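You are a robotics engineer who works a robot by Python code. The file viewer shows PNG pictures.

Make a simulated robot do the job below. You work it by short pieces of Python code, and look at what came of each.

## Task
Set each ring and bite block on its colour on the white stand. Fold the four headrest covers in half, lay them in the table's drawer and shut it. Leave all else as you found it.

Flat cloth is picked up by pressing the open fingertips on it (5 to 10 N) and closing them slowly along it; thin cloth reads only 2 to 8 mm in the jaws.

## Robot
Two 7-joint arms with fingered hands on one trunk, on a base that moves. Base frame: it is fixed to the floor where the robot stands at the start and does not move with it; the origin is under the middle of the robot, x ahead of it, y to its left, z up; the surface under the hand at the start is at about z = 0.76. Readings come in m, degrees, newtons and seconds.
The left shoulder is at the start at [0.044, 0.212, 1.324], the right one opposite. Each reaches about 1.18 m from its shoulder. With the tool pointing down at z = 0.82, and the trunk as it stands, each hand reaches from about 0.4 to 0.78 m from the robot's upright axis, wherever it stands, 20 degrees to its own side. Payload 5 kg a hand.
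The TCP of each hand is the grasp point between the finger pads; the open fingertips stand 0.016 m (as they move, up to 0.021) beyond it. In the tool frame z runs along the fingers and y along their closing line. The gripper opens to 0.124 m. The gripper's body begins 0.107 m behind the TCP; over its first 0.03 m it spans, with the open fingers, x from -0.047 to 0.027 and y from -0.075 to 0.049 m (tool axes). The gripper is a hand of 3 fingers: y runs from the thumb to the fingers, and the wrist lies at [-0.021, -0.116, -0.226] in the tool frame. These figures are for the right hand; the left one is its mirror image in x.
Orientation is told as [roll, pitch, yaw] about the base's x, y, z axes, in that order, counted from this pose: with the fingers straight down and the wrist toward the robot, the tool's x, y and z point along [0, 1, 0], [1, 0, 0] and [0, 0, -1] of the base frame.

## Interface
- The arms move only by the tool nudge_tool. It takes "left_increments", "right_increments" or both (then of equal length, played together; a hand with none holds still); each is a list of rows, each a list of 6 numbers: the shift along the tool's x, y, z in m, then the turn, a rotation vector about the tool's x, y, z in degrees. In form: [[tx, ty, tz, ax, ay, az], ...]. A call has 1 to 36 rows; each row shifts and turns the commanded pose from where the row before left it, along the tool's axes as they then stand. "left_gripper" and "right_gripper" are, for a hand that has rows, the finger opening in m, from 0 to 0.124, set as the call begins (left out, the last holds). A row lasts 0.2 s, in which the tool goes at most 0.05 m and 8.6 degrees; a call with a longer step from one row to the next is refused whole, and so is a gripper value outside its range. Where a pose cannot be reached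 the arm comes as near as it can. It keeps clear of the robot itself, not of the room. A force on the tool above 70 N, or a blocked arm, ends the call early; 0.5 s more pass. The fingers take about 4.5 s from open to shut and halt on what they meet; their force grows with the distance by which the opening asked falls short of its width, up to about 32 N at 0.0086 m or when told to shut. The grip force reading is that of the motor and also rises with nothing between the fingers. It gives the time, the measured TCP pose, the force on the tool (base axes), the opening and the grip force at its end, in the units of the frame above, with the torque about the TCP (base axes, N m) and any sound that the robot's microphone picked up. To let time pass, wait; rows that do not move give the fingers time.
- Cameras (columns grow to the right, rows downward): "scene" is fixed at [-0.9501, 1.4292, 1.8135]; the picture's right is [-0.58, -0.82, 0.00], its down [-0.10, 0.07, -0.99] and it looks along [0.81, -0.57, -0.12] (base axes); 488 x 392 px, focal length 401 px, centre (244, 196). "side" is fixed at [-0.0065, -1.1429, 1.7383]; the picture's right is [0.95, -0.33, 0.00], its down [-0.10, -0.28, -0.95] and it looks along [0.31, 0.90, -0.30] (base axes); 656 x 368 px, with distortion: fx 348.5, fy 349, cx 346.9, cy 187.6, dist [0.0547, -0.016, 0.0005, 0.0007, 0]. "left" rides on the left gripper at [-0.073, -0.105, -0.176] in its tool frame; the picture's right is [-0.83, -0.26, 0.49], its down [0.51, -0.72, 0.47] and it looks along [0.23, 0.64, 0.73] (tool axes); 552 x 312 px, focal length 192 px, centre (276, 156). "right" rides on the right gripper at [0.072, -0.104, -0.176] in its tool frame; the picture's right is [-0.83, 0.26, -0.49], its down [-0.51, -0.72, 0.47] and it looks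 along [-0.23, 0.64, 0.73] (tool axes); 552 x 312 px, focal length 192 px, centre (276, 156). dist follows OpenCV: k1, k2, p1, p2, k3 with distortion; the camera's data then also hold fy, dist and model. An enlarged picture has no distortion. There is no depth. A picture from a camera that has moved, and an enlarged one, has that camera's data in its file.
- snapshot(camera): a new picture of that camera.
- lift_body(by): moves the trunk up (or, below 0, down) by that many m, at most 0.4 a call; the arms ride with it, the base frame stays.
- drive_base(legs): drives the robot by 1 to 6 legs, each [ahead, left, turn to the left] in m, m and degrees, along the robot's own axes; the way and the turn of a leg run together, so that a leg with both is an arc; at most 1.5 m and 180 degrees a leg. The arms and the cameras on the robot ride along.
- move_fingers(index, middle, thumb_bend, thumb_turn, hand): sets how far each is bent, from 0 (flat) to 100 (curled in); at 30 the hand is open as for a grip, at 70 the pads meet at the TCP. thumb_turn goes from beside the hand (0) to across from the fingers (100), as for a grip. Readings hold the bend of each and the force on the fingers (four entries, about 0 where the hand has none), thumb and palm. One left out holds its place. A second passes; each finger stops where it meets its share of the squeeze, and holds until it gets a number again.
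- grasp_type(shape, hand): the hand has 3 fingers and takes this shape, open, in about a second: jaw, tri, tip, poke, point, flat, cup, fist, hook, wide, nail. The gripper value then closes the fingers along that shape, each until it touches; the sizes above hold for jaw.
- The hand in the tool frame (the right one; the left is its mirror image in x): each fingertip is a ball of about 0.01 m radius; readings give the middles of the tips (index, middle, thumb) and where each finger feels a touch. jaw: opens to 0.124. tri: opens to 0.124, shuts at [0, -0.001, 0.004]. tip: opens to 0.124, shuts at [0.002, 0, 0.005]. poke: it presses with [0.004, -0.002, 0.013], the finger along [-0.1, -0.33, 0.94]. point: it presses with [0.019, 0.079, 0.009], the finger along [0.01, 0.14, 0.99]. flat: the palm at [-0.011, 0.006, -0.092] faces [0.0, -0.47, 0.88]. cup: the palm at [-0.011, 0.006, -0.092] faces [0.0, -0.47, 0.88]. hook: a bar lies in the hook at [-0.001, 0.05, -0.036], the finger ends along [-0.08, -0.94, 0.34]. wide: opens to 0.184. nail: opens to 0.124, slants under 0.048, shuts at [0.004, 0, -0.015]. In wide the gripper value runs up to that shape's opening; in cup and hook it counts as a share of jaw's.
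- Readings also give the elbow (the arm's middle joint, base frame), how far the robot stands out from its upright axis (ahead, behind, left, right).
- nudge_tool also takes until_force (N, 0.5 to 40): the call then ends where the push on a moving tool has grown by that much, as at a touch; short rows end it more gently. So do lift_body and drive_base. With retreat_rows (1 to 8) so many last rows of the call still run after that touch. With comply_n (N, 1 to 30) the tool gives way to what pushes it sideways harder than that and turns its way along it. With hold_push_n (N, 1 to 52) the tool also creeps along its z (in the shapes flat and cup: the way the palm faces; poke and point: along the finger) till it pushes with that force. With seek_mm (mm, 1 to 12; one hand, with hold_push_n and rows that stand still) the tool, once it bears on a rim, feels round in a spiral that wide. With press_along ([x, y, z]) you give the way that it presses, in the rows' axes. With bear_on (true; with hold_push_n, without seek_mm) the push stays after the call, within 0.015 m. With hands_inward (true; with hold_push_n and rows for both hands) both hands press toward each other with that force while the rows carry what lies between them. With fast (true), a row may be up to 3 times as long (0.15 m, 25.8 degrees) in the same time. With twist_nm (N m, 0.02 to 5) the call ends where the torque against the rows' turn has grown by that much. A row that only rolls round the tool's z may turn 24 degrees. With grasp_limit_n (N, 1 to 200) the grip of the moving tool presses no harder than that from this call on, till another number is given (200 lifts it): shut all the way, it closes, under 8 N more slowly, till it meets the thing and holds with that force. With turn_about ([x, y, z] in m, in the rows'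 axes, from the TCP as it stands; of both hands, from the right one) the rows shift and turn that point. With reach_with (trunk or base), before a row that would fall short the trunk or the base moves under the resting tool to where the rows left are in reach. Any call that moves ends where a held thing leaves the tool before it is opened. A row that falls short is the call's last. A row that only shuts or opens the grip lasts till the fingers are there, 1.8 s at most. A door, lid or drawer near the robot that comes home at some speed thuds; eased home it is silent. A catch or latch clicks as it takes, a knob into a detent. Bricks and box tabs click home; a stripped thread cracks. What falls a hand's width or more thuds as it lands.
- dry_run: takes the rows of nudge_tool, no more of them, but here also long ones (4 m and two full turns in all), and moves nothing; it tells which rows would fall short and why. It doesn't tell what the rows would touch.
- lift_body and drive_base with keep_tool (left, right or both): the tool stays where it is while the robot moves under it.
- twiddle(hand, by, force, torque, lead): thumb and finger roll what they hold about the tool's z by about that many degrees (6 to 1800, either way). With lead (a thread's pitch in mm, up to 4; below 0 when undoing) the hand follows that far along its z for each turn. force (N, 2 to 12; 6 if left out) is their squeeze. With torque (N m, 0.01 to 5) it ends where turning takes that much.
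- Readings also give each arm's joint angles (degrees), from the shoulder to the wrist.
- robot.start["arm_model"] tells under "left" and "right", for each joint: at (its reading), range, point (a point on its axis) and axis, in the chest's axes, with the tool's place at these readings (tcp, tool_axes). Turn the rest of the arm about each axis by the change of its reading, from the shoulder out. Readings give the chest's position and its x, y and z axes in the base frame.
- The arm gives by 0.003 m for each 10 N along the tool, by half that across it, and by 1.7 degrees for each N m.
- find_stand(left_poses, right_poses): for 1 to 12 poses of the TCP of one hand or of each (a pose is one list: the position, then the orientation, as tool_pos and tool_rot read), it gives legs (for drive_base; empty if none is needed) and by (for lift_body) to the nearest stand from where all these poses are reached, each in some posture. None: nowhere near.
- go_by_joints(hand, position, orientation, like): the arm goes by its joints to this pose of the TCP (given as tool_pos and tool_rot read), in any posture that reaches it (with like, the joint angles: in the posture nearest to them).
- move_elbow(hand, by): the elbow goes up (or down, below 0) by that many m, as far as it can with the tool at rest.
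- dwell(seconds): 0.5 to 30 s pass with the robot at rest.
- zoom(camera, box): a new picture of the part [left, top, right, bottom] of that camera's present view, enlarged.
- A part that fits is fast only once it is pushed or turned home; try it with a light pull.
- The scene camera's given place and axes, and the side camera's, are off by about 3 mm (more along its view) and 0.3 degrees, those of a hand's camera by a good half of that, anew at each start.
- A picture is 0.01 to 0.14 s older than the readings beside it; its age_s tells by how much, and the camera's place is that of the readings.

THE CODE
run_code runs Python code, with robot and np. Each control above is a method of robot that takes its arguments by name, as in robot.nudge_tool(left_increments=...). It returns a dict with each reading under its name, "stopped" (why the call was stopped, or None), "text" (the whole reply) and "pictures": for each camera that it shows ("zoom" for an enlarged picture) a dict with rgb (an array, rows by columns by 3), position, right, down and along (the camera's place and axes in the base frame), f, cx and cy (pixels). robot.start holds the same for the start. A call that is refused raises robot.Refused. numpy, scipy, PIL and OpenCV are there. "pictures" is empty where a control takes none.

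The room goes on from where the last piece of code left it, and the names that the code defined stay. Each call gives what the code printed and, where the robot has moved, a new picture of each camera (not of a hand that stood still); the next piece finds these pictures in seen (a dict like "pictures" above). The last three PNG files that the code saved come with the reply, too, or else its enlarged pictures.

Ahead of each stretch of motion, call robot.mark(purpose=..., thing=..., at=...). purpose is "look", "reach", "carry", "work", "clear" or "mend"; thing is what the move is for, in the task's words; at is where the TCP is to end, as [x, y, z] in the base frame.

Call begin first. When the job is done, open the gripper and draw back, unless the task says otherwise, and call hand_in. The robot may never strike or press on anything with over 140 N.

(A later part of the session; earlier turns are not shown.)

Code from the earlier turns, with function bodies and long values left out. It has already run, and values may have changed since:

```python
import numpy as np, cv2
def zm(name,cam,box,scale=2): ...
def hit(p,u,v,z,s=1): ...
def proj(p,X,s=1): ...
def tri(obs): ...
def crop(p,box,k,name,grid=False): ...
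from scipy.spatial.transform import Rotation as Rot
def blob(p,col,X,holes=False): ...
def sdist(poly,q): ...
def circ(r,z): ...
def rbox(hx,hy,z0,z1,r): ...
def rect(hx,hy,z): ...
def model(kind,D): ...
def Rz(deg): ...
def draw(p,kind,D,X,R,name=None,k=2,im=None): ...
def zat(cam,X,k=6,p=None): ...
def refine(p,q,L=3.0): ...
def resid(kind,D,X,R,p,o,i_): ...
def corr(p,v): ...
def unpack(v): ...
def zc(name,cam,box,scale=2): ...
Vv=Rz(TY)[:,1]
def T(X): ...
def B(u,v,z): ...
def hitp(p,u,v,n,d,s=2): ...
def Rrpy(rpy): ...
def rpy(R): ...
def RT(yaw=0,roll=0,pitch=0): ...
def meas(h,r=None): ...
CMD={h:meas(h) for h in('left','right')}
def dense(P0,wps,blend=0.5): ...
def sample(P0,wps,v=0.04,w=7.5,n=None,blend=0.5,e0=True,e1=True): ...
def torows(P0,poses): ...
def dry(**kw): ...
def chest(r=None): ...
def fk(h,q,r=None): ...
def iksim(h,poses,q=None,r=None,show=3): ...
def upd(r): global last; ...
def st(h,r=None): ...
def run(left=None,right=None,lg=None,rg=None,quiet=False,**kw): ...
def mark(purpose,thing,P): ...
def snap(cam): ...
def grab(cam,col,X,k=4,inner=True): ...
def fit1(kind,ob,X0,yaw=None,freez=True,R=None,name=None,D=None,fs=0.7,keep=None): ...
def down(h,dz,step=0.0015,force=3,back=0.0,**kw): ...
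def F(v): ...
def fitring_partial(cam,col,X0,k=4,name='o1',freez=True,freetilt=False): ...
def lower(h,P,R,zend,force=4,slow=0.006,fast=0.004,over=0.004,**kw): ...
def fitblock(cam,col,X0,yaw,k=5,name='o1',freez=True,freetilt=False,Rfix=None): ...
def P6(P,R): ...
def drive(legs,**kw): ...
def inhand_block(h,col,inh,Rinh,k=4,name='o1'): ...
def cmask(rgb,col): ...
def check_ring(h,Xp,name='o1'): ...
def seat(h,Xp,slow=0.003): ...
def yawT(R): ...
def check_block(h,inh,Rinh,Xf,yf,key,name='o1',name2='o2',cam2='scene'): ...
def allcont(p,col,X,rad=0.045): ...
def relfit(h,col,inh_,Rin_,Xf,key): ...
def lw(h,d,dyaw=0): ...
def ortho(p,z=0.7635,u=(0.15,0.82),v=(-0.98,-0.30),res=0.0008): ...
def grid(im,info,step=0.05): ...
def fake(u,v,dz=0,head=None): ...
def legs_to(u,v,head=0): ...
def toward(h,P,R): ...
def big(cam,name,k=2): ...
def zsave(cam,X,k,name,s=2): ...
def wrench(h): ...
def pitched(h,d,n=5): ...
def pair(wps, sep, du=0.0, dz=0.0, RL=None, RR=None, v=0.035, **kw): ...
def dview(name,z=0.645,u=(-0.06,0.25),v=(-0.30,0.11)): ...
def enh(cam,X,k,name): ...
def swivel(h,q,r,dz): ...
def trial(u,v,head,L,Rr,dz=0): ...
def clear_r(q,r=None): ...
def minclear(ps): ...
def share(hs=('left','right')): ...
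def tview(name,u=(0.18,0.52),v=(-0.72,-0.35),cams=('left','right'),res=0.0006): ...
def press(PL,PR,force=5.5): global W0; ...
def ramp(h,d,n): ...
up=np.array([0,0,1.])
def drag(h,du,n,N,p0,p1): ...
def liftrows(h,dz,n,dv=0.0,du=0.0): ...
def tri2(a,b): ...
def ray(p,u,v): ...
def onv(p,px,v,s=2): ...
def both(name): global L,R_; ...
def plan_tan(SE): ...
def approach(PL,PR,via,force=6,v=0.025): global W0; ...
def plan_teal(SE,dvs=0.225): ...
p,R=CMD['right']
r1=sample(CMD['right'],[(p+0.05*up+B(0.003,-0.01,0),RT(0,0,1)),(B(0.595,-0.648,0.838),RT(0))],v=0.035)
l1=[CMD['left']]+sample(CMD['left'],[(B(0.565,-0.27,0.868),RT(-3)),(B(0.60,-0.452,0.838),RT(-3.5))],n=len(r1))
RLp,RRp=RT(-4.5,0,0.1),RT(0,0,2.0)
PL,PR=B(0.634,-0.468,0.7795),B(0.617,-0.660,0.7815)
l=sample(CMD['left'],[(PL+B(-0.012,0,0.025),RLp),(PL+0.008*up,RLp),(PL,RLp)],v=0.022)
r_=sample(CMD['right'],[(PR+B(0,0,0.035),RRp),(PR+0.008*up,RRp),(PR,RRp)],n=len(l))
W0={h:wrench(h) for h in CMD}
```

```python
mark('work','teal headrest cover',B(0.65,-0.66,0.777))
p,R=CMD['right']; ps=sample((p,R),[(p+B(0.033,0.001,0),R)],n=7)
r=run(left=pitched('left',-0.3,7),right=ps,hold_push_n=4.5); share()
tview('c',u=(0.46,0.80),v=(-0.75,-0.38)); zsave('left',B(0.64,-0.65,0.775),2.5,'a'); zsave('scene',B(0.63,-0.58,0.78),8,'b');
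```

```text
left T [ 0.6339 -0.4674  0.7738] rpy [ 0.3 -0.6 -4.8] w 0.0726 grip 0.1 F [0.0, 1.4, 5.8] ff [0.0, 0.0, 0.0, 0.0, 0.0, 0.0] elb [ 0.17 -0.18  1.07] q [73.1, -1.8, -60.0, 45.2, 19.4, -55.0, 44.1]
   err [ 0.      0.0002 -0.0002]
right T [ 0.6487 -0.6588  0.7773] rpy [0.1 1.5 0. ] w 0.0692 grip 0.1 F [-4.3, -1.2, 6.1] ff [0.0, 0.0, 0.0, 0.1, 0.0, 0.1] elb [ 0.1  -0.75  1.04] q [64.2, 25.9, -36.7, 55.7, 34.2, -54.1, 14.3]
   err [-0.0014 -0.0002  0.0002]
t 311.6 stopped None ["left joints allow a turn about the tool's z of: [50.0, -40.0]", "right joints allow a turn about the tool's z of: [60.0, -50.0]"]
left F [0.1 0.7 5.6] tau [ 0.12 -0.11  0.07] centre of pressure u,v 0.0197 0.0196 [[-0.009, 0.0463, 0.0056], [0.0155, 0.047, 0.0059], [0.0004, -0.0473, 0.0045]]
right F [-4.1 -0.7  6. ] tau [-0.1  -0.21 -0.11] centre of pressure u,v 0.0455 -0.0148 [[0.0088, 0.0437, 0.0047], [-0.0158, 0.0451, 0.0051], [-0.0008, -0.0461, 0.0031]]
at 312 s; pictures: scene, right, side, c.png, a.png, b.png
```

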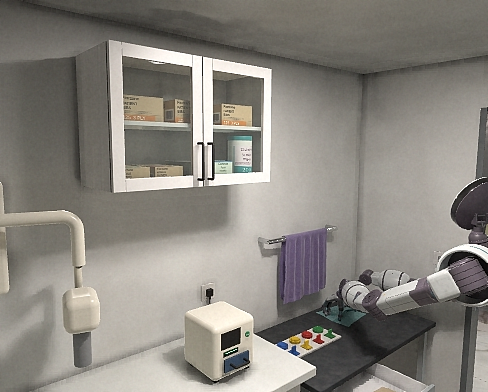

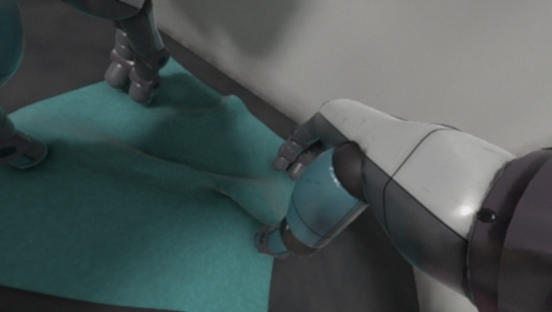

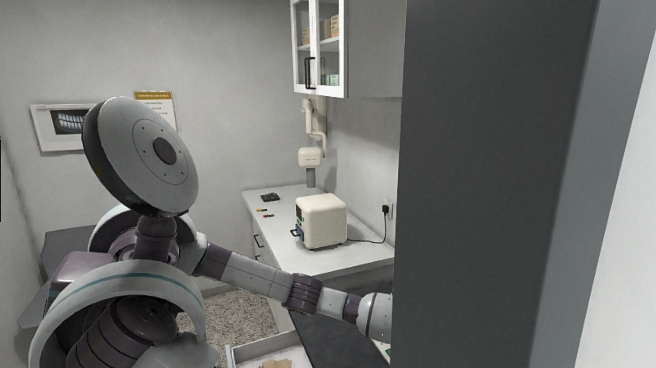

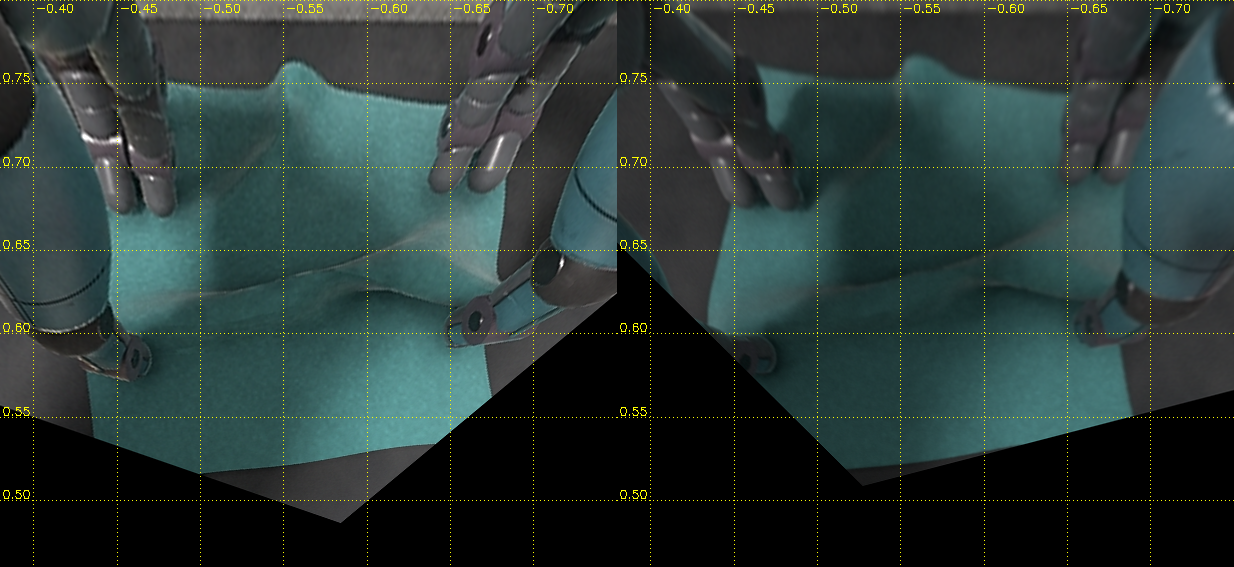

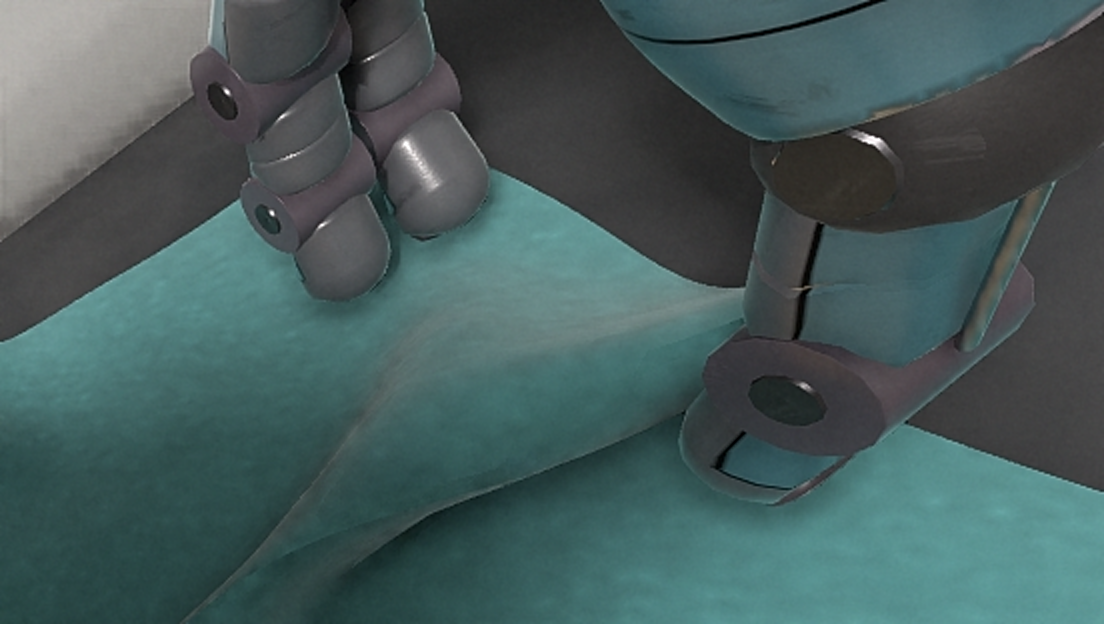

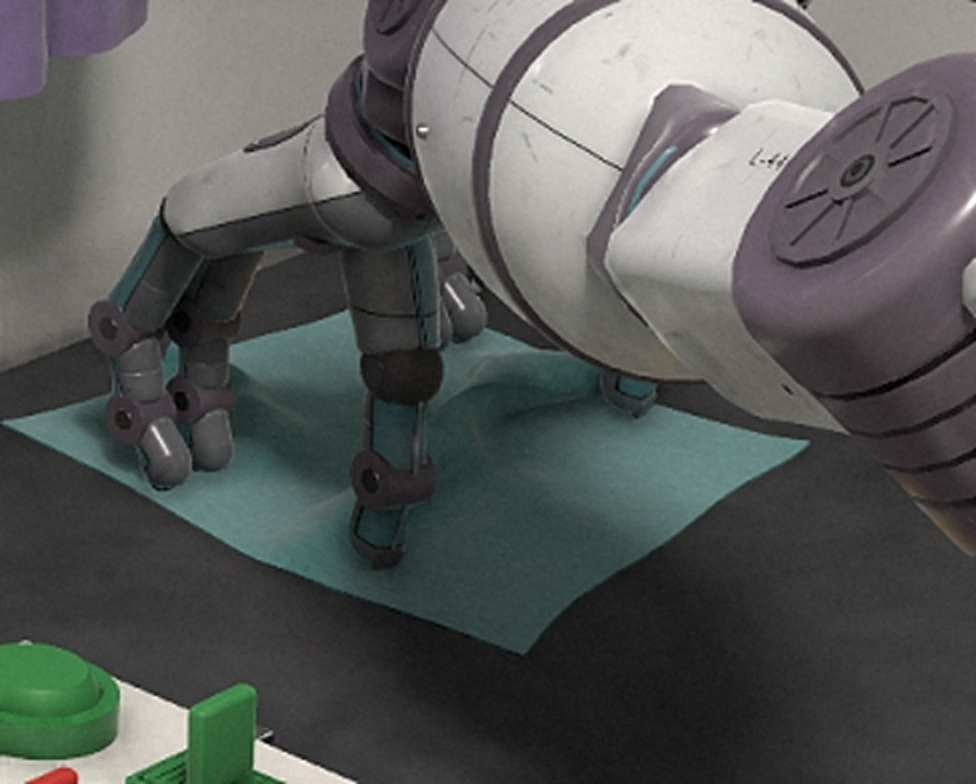

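```python
p,R=CMD['right']; Rn=Rot.from_rotvec(np.radians(-1.8)*Vv).as_matrix()@R
ps=[(p+0.0065*up,R)]+sample((p+0.0065*up,R),[(p+0.0065*up+B(-0.007,0,0),Rn)],n=7)
r=run(right=ps,rg=0.034)
print(r['right_fingertips'])
zsave('left',B(0.64,-0.65,0.775),2.5,'a'); zsave('scene',B(0.63,-0.58,0.78),8,'b');
```

```text
right T [ 0.6434 -0.6584  0.7813] rpy [ 0.3  0.  -0.2] w 0.0338 grip 0.1 F [-0.9, -0.2, -0.1] ff [0.1, 0.1, 0.1, 0.1, 0.0, 0.0] elb [ 0.09 -0.75  1.03] q [62.5, 27.0, -36.2, 59.2, 33.2, -53.9, 16.1]
   err [ 0.0017  0.0004 -0.0025]
t 314.5 stopped None ["right joints allow a turn about the tool's z of: [60.0, -50.0]"]
[[0.009, 0.027, 0.0056], [-0.0155, 0.026, 0.0051], [-0.0005, -0.0278, 0.004]]
at 314 s; pictures: scene, right, side, a.png, b.png
```

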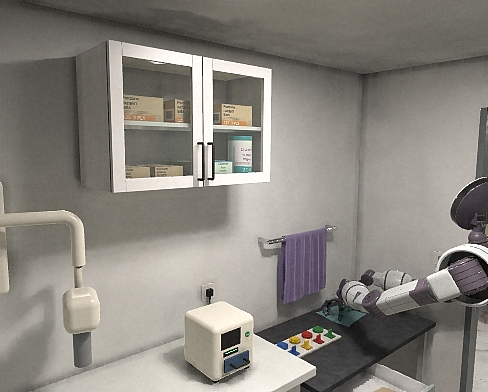

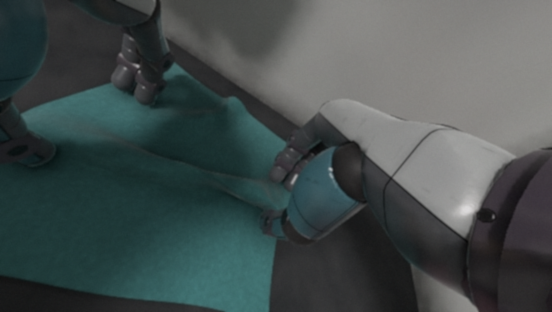

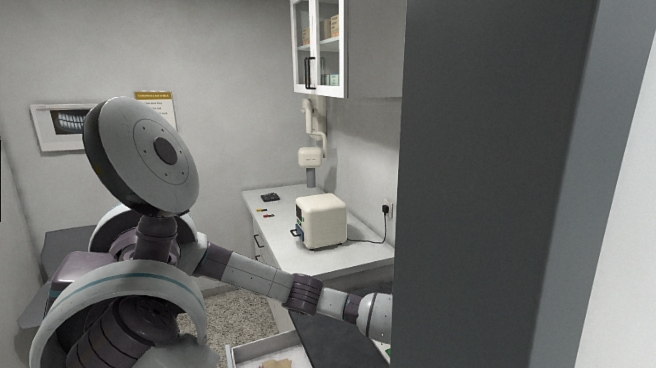

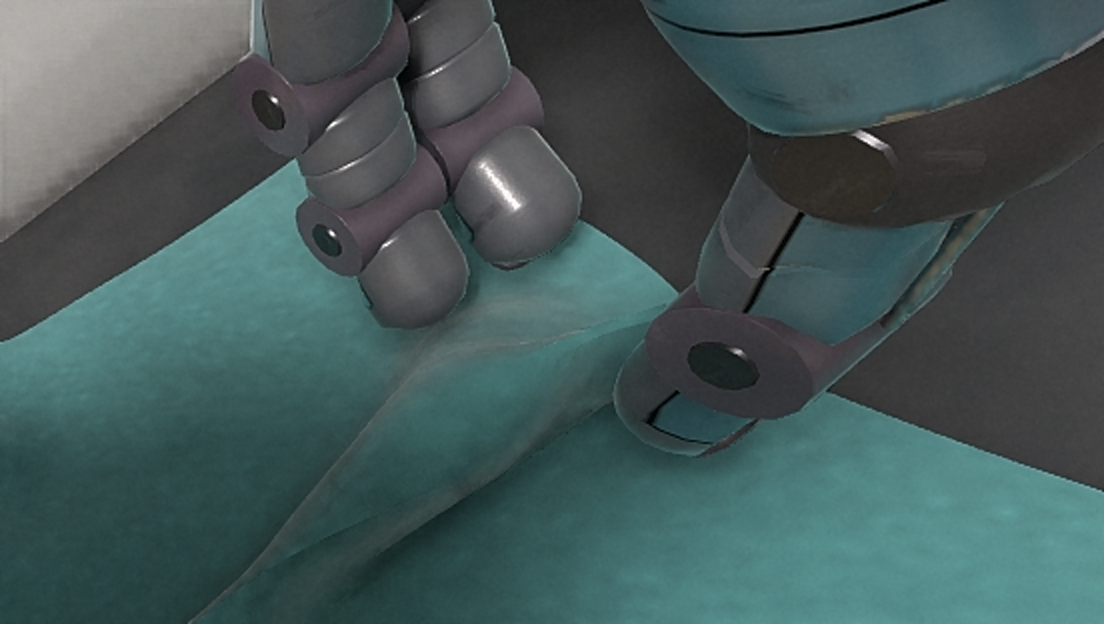

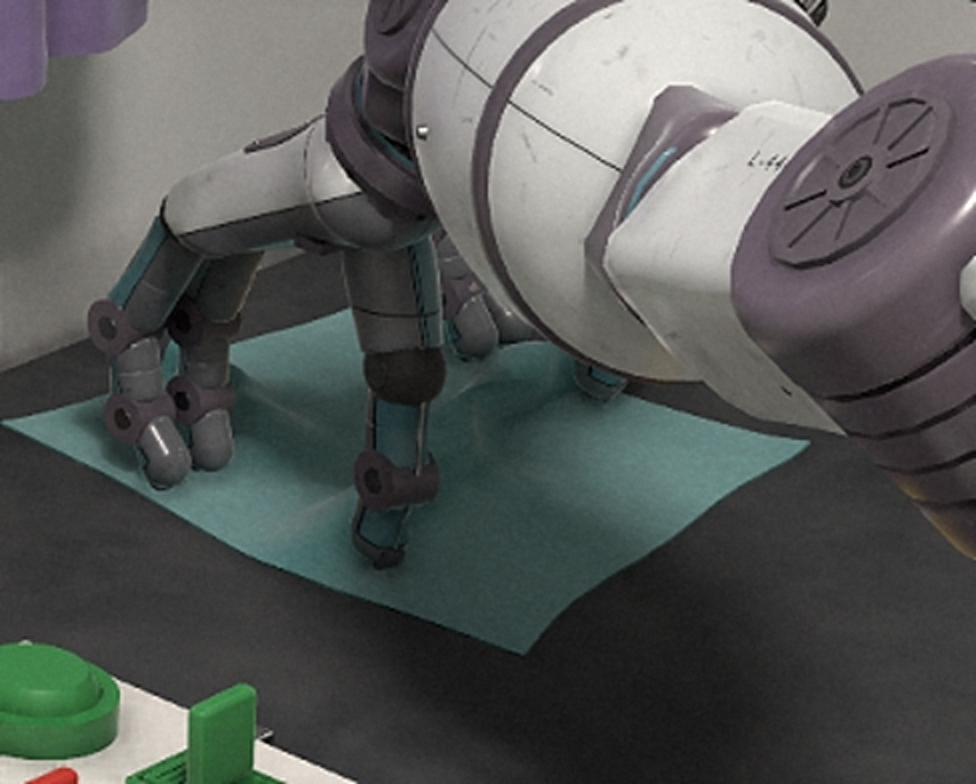

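```python
CMD['right']=meas('right'); W0['right']=wrench('right')
p,R=CMD['right']
r=run(left=pitched('left',-0.1,4),right=[(p-0.002*up,R)]*4,hold_push_n=5,quiet=True); s=share()
aL=float(np.clip(-s['left']*10,-0.3,0.3)); aR=float(np.clip(-s['right']*10,-0.3,0.3)); print(aL,aR)
r=run(left=pitched('left',aL,13),right=pitched('right',aR,13),lg=0.016,rg=0.016,hold_push_n=5); share()
zsave('left',B(0.64,-0.65,0.775),3,'a'); zsave('right',B(0.635,-0.47,0.775),3,'b'); zsave('scene',B(0.635,-0.49,0.785),10,'c');
```

```text
t 315.5 stopped None ["left joints allow a turn about the tool's z of: [50.0, -40.0]", "right joints allow a turn about the tool's z of: [50.0, -50.0]"]
left F [-0.9 -0.4  4.9] tau [ 0.13 -0.02  0.05] centre of pressure u,v 0.0073 0.0275 [[-0.009, 0.0463, 0.0056], [0.0157, 0.0465, 0.005], [-0.0006, -0.047, 0.0035]]
right F [1.3 0.2 5.9] tau [-0.1   0.28  0.  ] centre of pressure u,v -0.0508 -0.0166 [[0.009, 0.027, 0.0056], [-0.0144, 0.0266, 0.0054], [-0.0005, -0.0278, 0.004]]
-0.07319441458095935 0.3
left T [ 0.6339 -0.4685  0.7738] rpy [ 0.3 -0.6 -4.9] w 0.0 grip 1.3 F [0.7, 1.4, 8.0] ff [0.1, 0.0, 0.0, 0.1, 0.1, 0.0] elb [ 0.17 -0.18  1.07] q [73.2, -1.9, -59.9, 45.2, 19.4, -55.0, 43.9]
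   err [ 0.0004 -0.0002  0.0002]
right T [ 0.644  -0.659   0.7758] rpy [-0.1  0.3 -0.2] w 0.0072 grip 1.1 F [1.0, -0.8, 4.5] ff [0.1, 0.1, 0.1, 0.0, 0.1, 0.0] elb [ 0.09 -0.75  1.03] q [62.7, 26.6, -36.4, 58.1, 32.9, -53.6, 15.7]
   err [ 0.0011 -0.0003 -0.0005]
t 318.6 stopped None ["left joints allow a turn about the tool's z of: [50.0, -40.0]", "right joints allow a turn about the tool's z of: [50.0, -50.0]"]
left F [0.8 0.6 7.8] tau [0.09 0.12 0.  ] centre of pressure u,v -0.0171 0.0105 [[-0.0083, 0.0005, 0.0044], [0.0154, 0.0011, 0.0053], [-0.0002, -0.0153, 0.0027]]
right F [ 1.8 -0.8  4.6] tau [-0.04  0.14  0.02] centre of pressure u,v -0.0373 -0.0056 [[0.0083, 0.0106, 0.0039], [-0.0161, 0.0111, 0.0036], [-0.0005, -0.0137, 0.0029]]
at 319 s; pictures: scene, right, left, side, a.png, b.png, c.png
```

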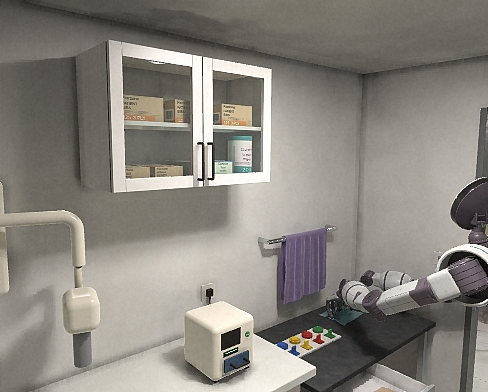

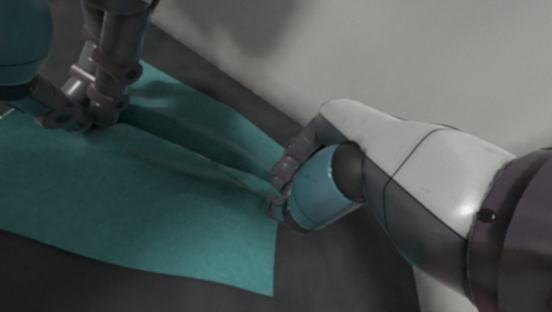

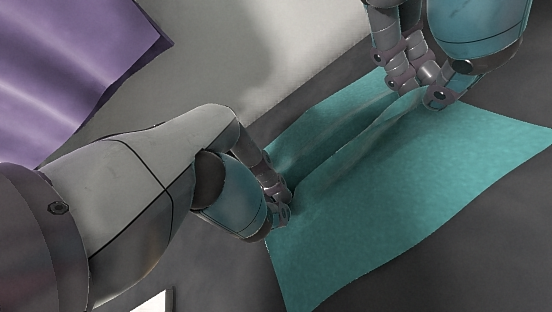

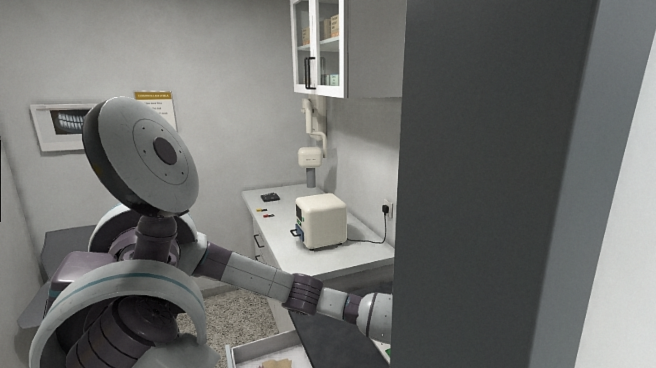

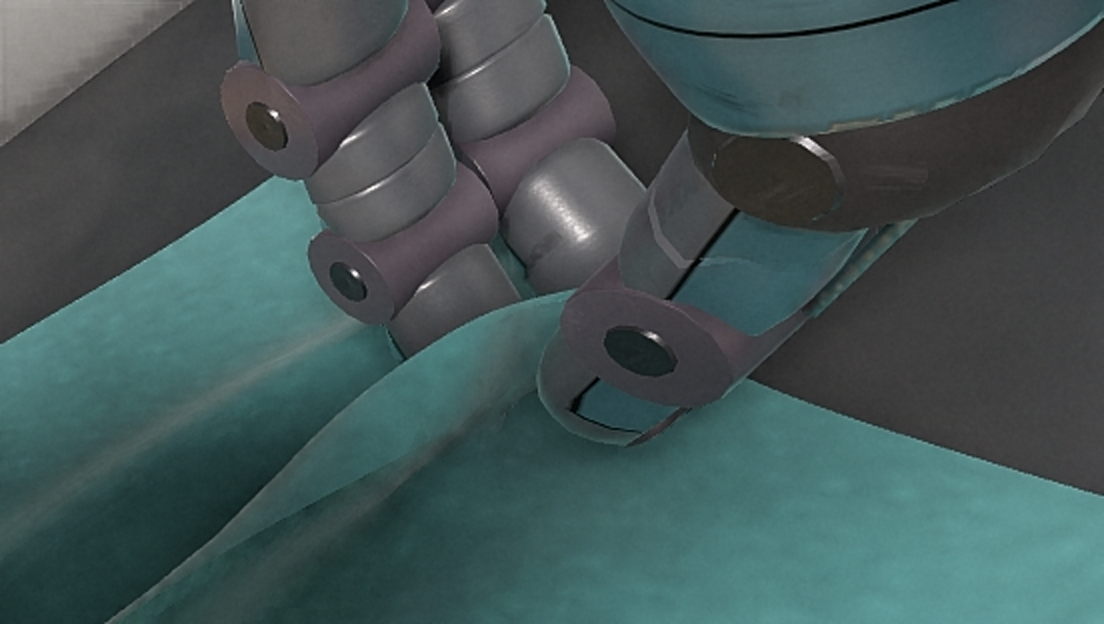

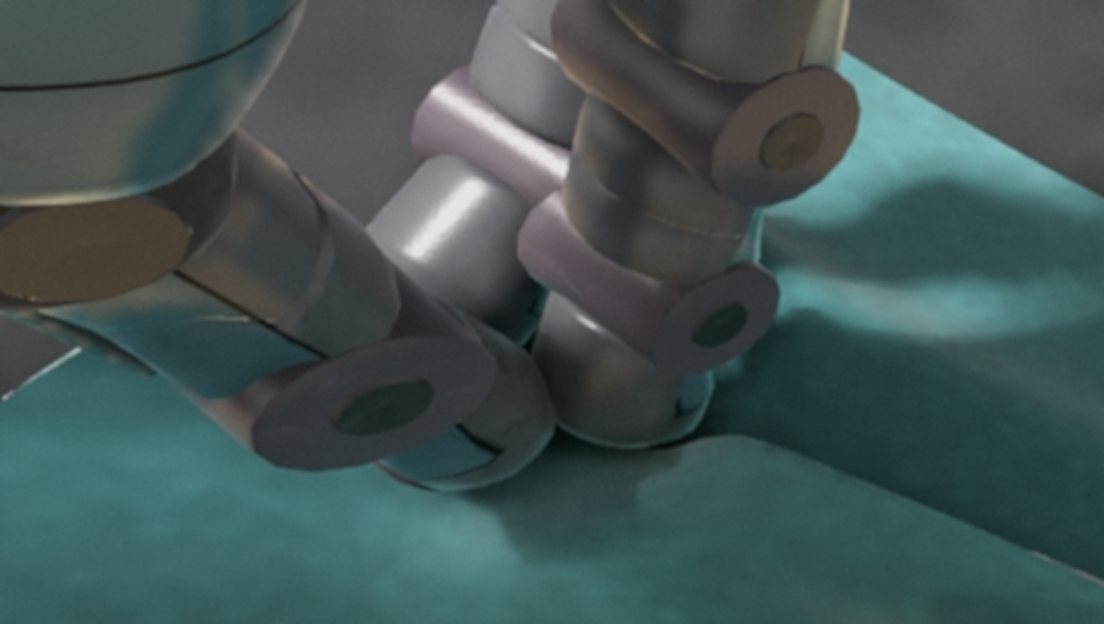

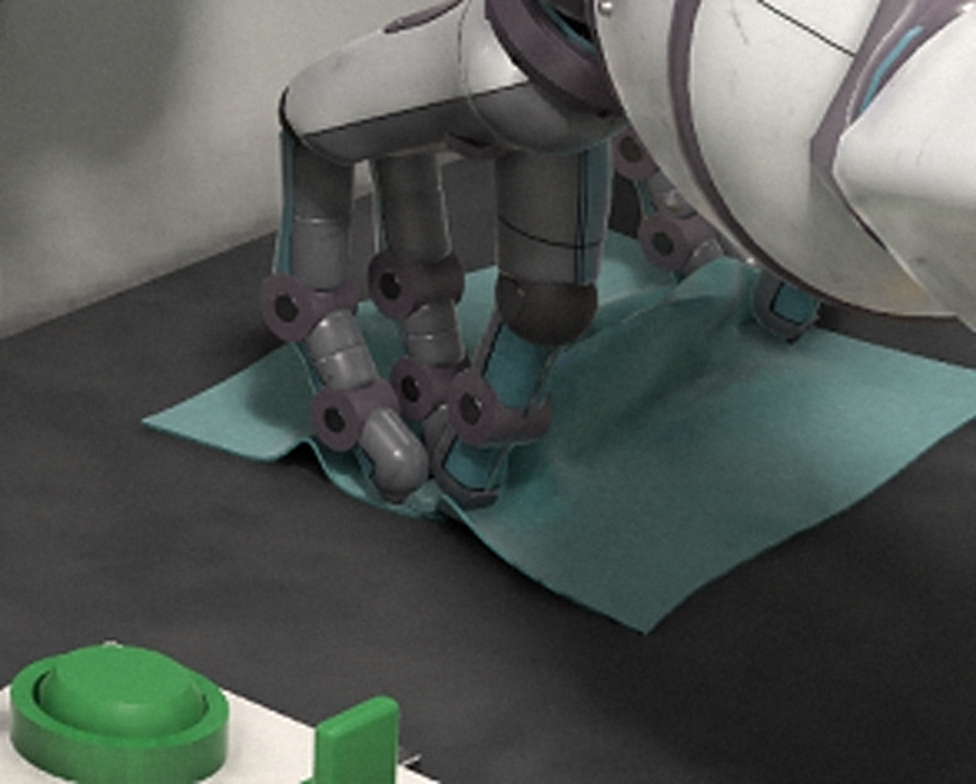

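```python
r=run(right=[CMD['right']]*4,rg=0.0,hold_push_n=3.5,grasp_limit_n=10)
mark('mend','teal headrest cover',B(0.64,-0.468,0.776))
p,R=CMD['left']
r=run(left=sample(CMD['left'],[(p+0.03*up,R)],n=4),quiet=True)
if r['stopped']: r=run(left=sample(CMD['left'],[(p+0.03*up,R)],n=3),quiet=True)
r=run(left=[CMD['left']]*9,lg=0.06)
tview('a',u=(0.46,0.80),v=(-0.75,-0.38)); zsave('right',B(0.635,-0.47,0.775),2.5,'b'); zsave('scene',B(0.635,-0.47,0.785),10,'c');
```

```text
right T [ 0.6436 -0.6593  0.7761] rpy [-0.2  0.2 -0.1] w 0.0053 grip 9.3 F [1.4, -1.1, 3.5] ff [0.1, 0.0, 0.1, 0.1, 0.0, 0.1] elb [ 0.09 -0.75  1.03] q [62.6, 26.6, -36.3, 58.4, 32.8, -53.6, 15.8]
   err [-0.0004 -0.0004  0.0003]
t 319.8 stopped None ["right joints allow a turn about the tool's z of: [60.0, -50.0]"]
t 321.5 stopped stopped in row 4 (left hand): the held thing left the tool; the commanded pose is now the measured one ["left joints allow a turn about the tool's z of: [60.0, -50.0]", 'stopped in row 4 (left hand): the held thing left the tool; the commanded pose is now the measured one']
t 322.5 stopped None ["left joints allow a turn about the tool's z of: [60.0, -50.0]"]
left T [ 0.634  -0.4682  0.8037] rpy [ 0.3 -0.6 -4.8] w 0.0578 grip 0.0 F [-0.4, 0.1, 0.1] ff [0.1, 0.0, 0.0, 0.1, 0.0, 0.0] elb [ 0.18 -0.16  1.08] q [75.4, 0.5, -63.5, 49.8, 22.9, -58.0, 46.2]
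   err [ 0.      0.0003 -0.0001]
t 325.2 stopped None ["left joints allow a turn about the tool's z of: [60.0, -50.0]"]
at 325 s; pictures: scene, left, side, a.png, b.png, c.png
```

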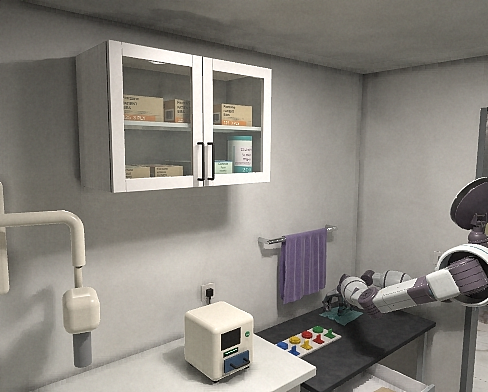

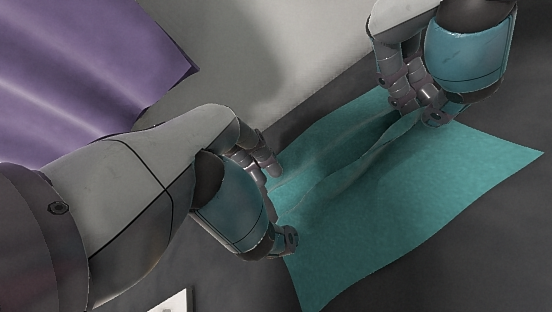

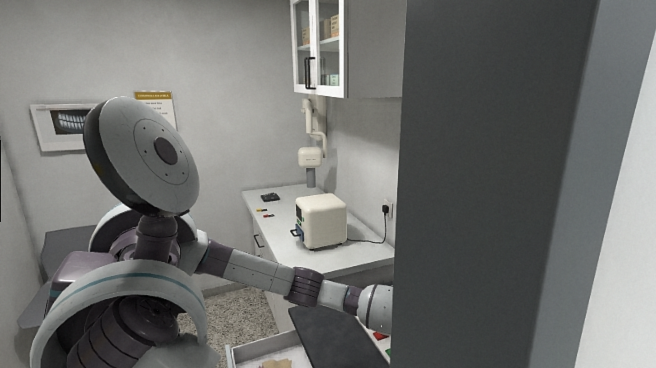

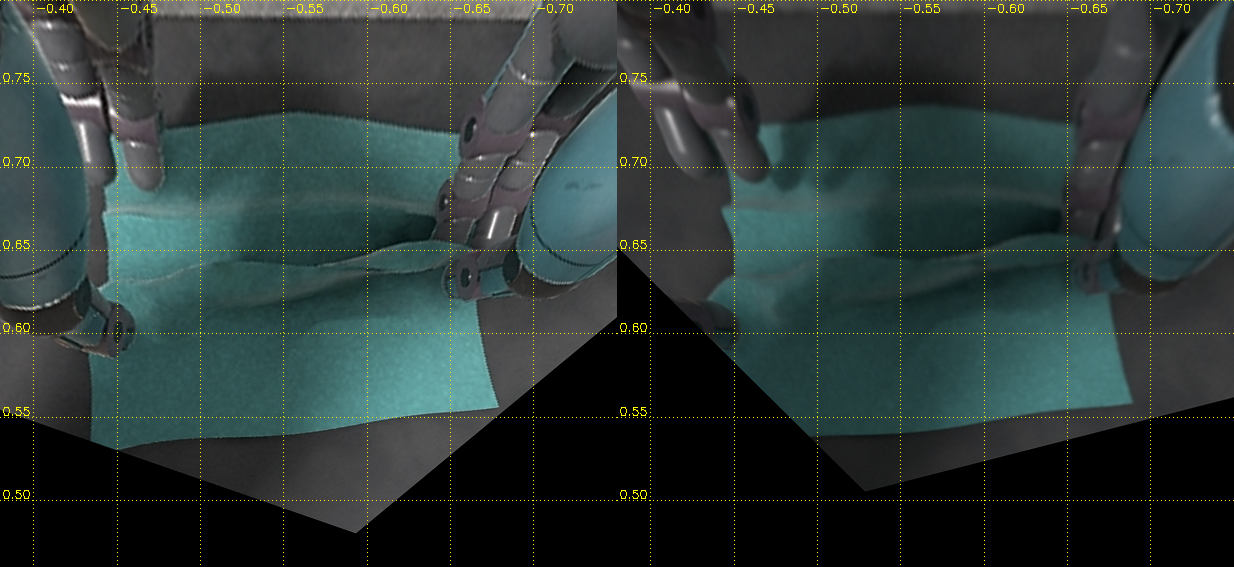

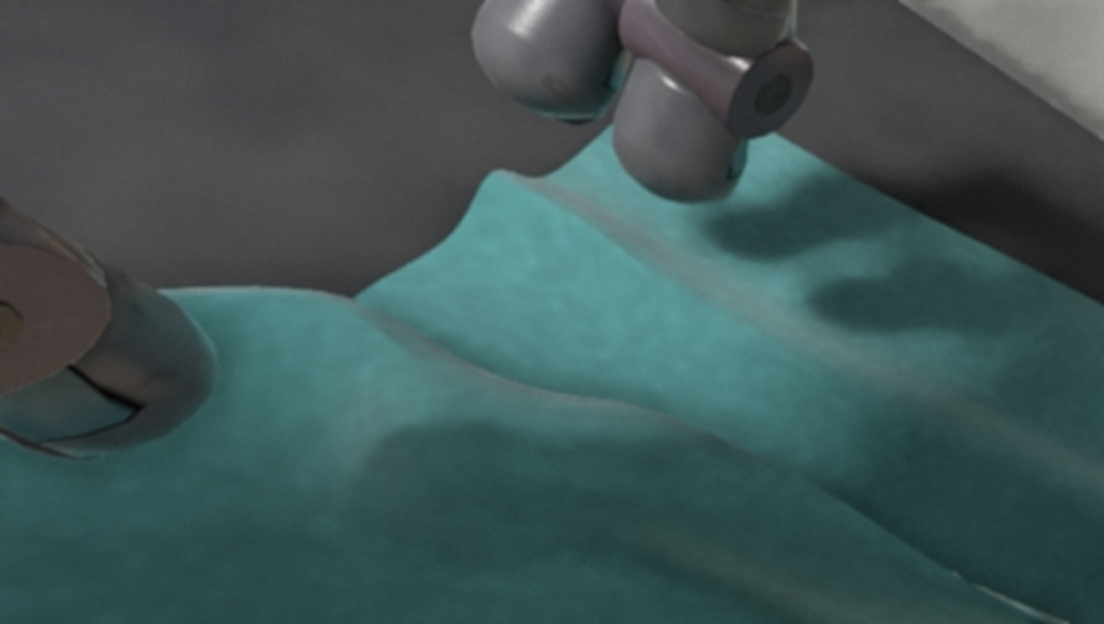

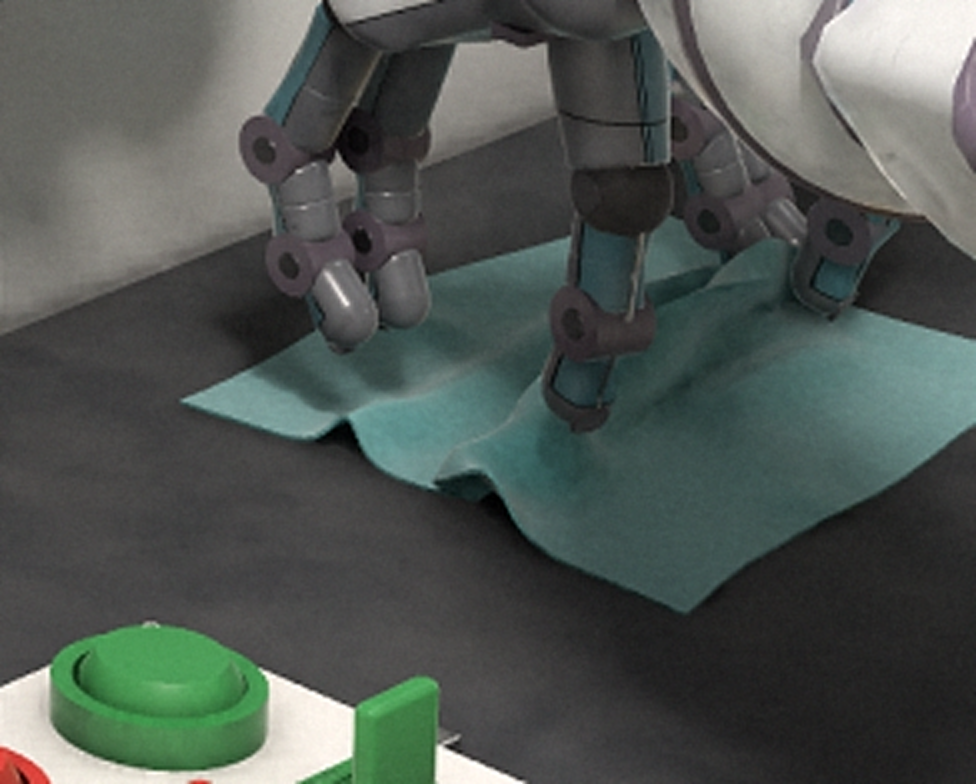

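```python
CMD['left']=meas('left'); RLp=RT(-4,0,-0.3)
r=run(left=sample(CMD['left'],[(B(0.644,-0.470,0.792),RLp),(B(0.645,-0.470,0.779),RLp)],n=7),lg=0.076,quiet=True)
print(r['left_width'],T(meas('left')[0]),wrench('left')[0])
r=run(left=sample(CMD['left'],[(B(0.629,-0.469,0.7785),RLp)],n=8,e0=False,e1=False)+[(B(0.629,-0.469,0.7785),RLp)],lg=0.032)
print(r['left_fingertips'])
zsave('right',B(0.635,-0.47,0.775),2.5,'b'); zsave('scene',B(0.635,-0.47,0.785),10,'c');
```

```text
t 326.9 stopped None ["left joints allow a turn about the tool's z of: [40.0, -40.0]"]
0.0737 [ 0.6449 -0.4699  0.7783] [ 0.5 -0.4  0.2]
left T [ 0.6286 -0.4692  0.7779] rpy [-0.1 -0.2 -4.3] w 0.0194 grip 1.4 F [-0.2, -0.1, 0.5] ff [0.0, 0.0, 0.0, 0.0, 0.0, 0.1] elb [ 0.18 -0.16  1.09] q [77.2, 1.1, -71.7, 47.7, 27.7, -54.5, 51.0]
   err [-0.0004 -0.0002 -0.0006]
t 329.2 stopped None ["left joints allow a turn about the tool's z of: [60.0, -40.0]"]
[[-0.0077, 0.0167, 0.0041], [0.0148, 0.0179, 0.0035], [-0.0007, -0.0188, 0.0029]]
at 329 s; pictures: scene, left, side, b.png, c.png
```

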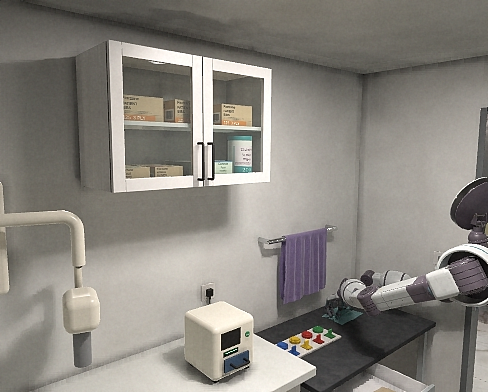

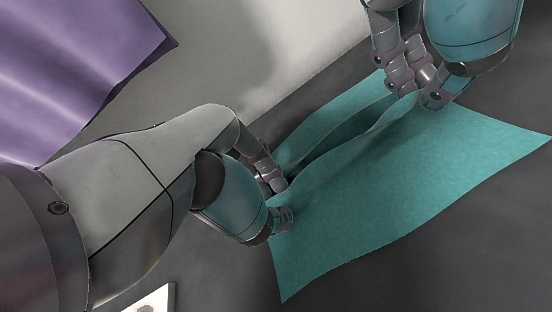

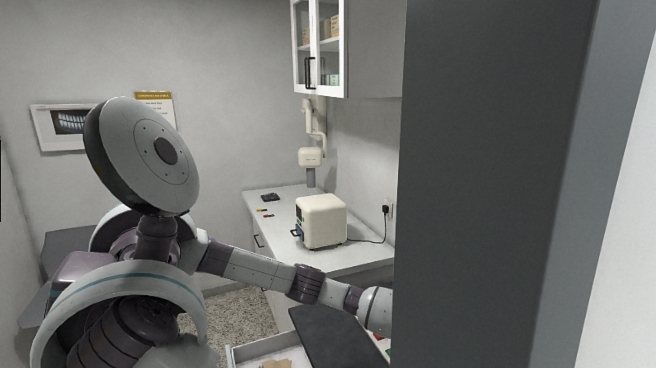

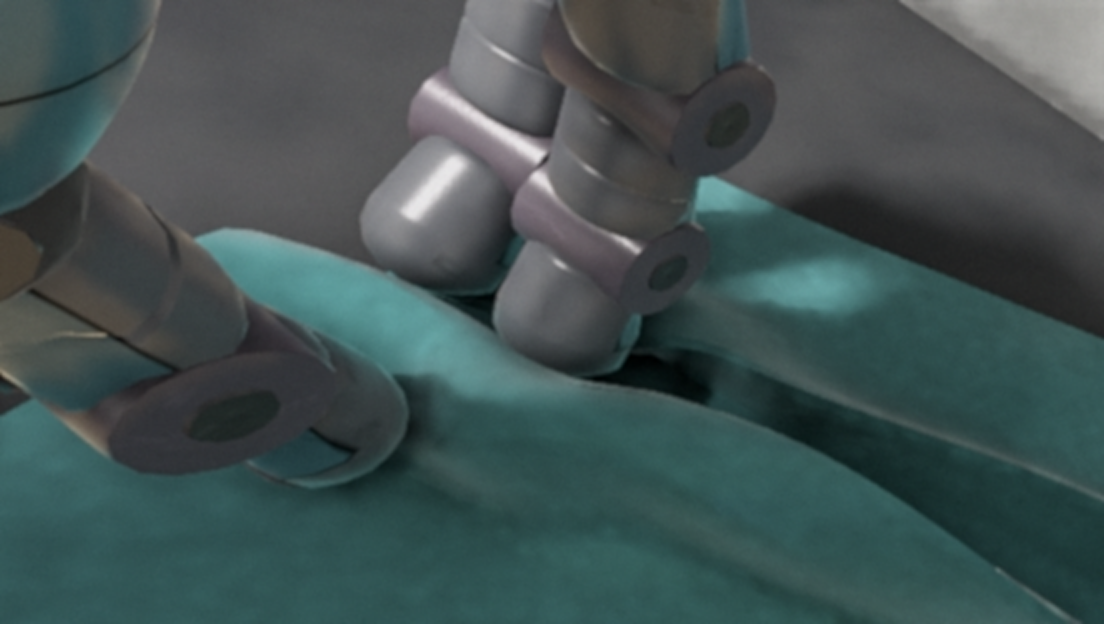

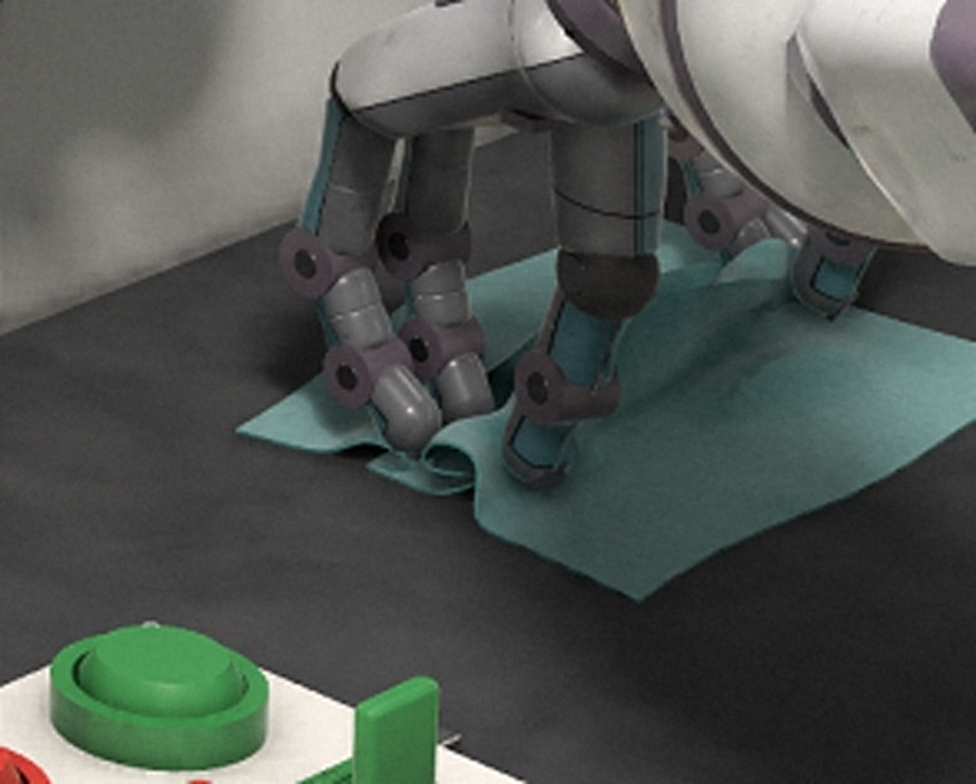

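```python
RLp=RT(-4,0,-0.1)
ps=sample(CMD['left'],[(B(0.632,-0.470,0.786),RLp),(B(0.639,-0.471,0.785),RLp)],n=6)+sample((B(0.639,-0.471,0.785),RLp),[(B(0.639,-0.471,0.778),RLp)],n=3)
print(dry(left=ps+[(B(0.676,-0.474,0.772),RLp)])['text'].split('\n')[0])
r=run(left=ps,lg=0.052)
if not r['stopped']:
    W0['left']=wrench('left')
    r=run(left=[CMD['left']]*4,hold_push_n=6); share(('left',))
zsave('right',B(0.635,-0.47,0.775),2.5,'b'); zsave('scene',B(0.635,-0.47,0.785),10,'c');
```

```text
every row is in reach
left T [ 0.6388 -0.4716  0.7787] rpy [-0.1 -0.3 -4.4] w 0.0517 grip 0.0 F [0.3, -0.9, 1.6] ff [0.0, 0.0, 0.0, 0.0, 0.0, 0.0] elb [ 0.18 -0.17  1.1 ] q [77.9, -0.6, -71.1, 44.0, 28.2, -53.0, 49.3]
   err [-0.0002 -0.0006  0.0007]
t 331.5 stopped None ["left joints allow a turn about the tool's z of: [50.0, -40.0]"]
left T [ 0.6393 -0.4714  0.7751] rpy [ 0.  -0.4 -4.4] w 0.0517 grip 0.1 F [0.6, 0.3, 3.4] ff [0.1, 0.1, 0.0, 0.0, 0.0, 0.0] elb [ 0.18 -0.17  1.09] q [77.7, -0.9, -71.1, 43.4, 28.0, -52.5, 49.3]
   err [ 0.0003 -0.0004 -0.0029]
t 332.7 stopped None ["left joints allow a turn about the tool's z of: [50.0, -40.0]"]
left F [0.4 1.2 1.8] tau [ 0.1  -0.01  0.05] centre of pressure u,v 0.0016 0.0456 [[-0.0078, 0.0362, 0.0053], [0.0168, 0.0348, 0.0043], [0.0, -0.0366, 0.0042]]
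at 333 s; pictures: scene, left, side, b.png, c.png
```

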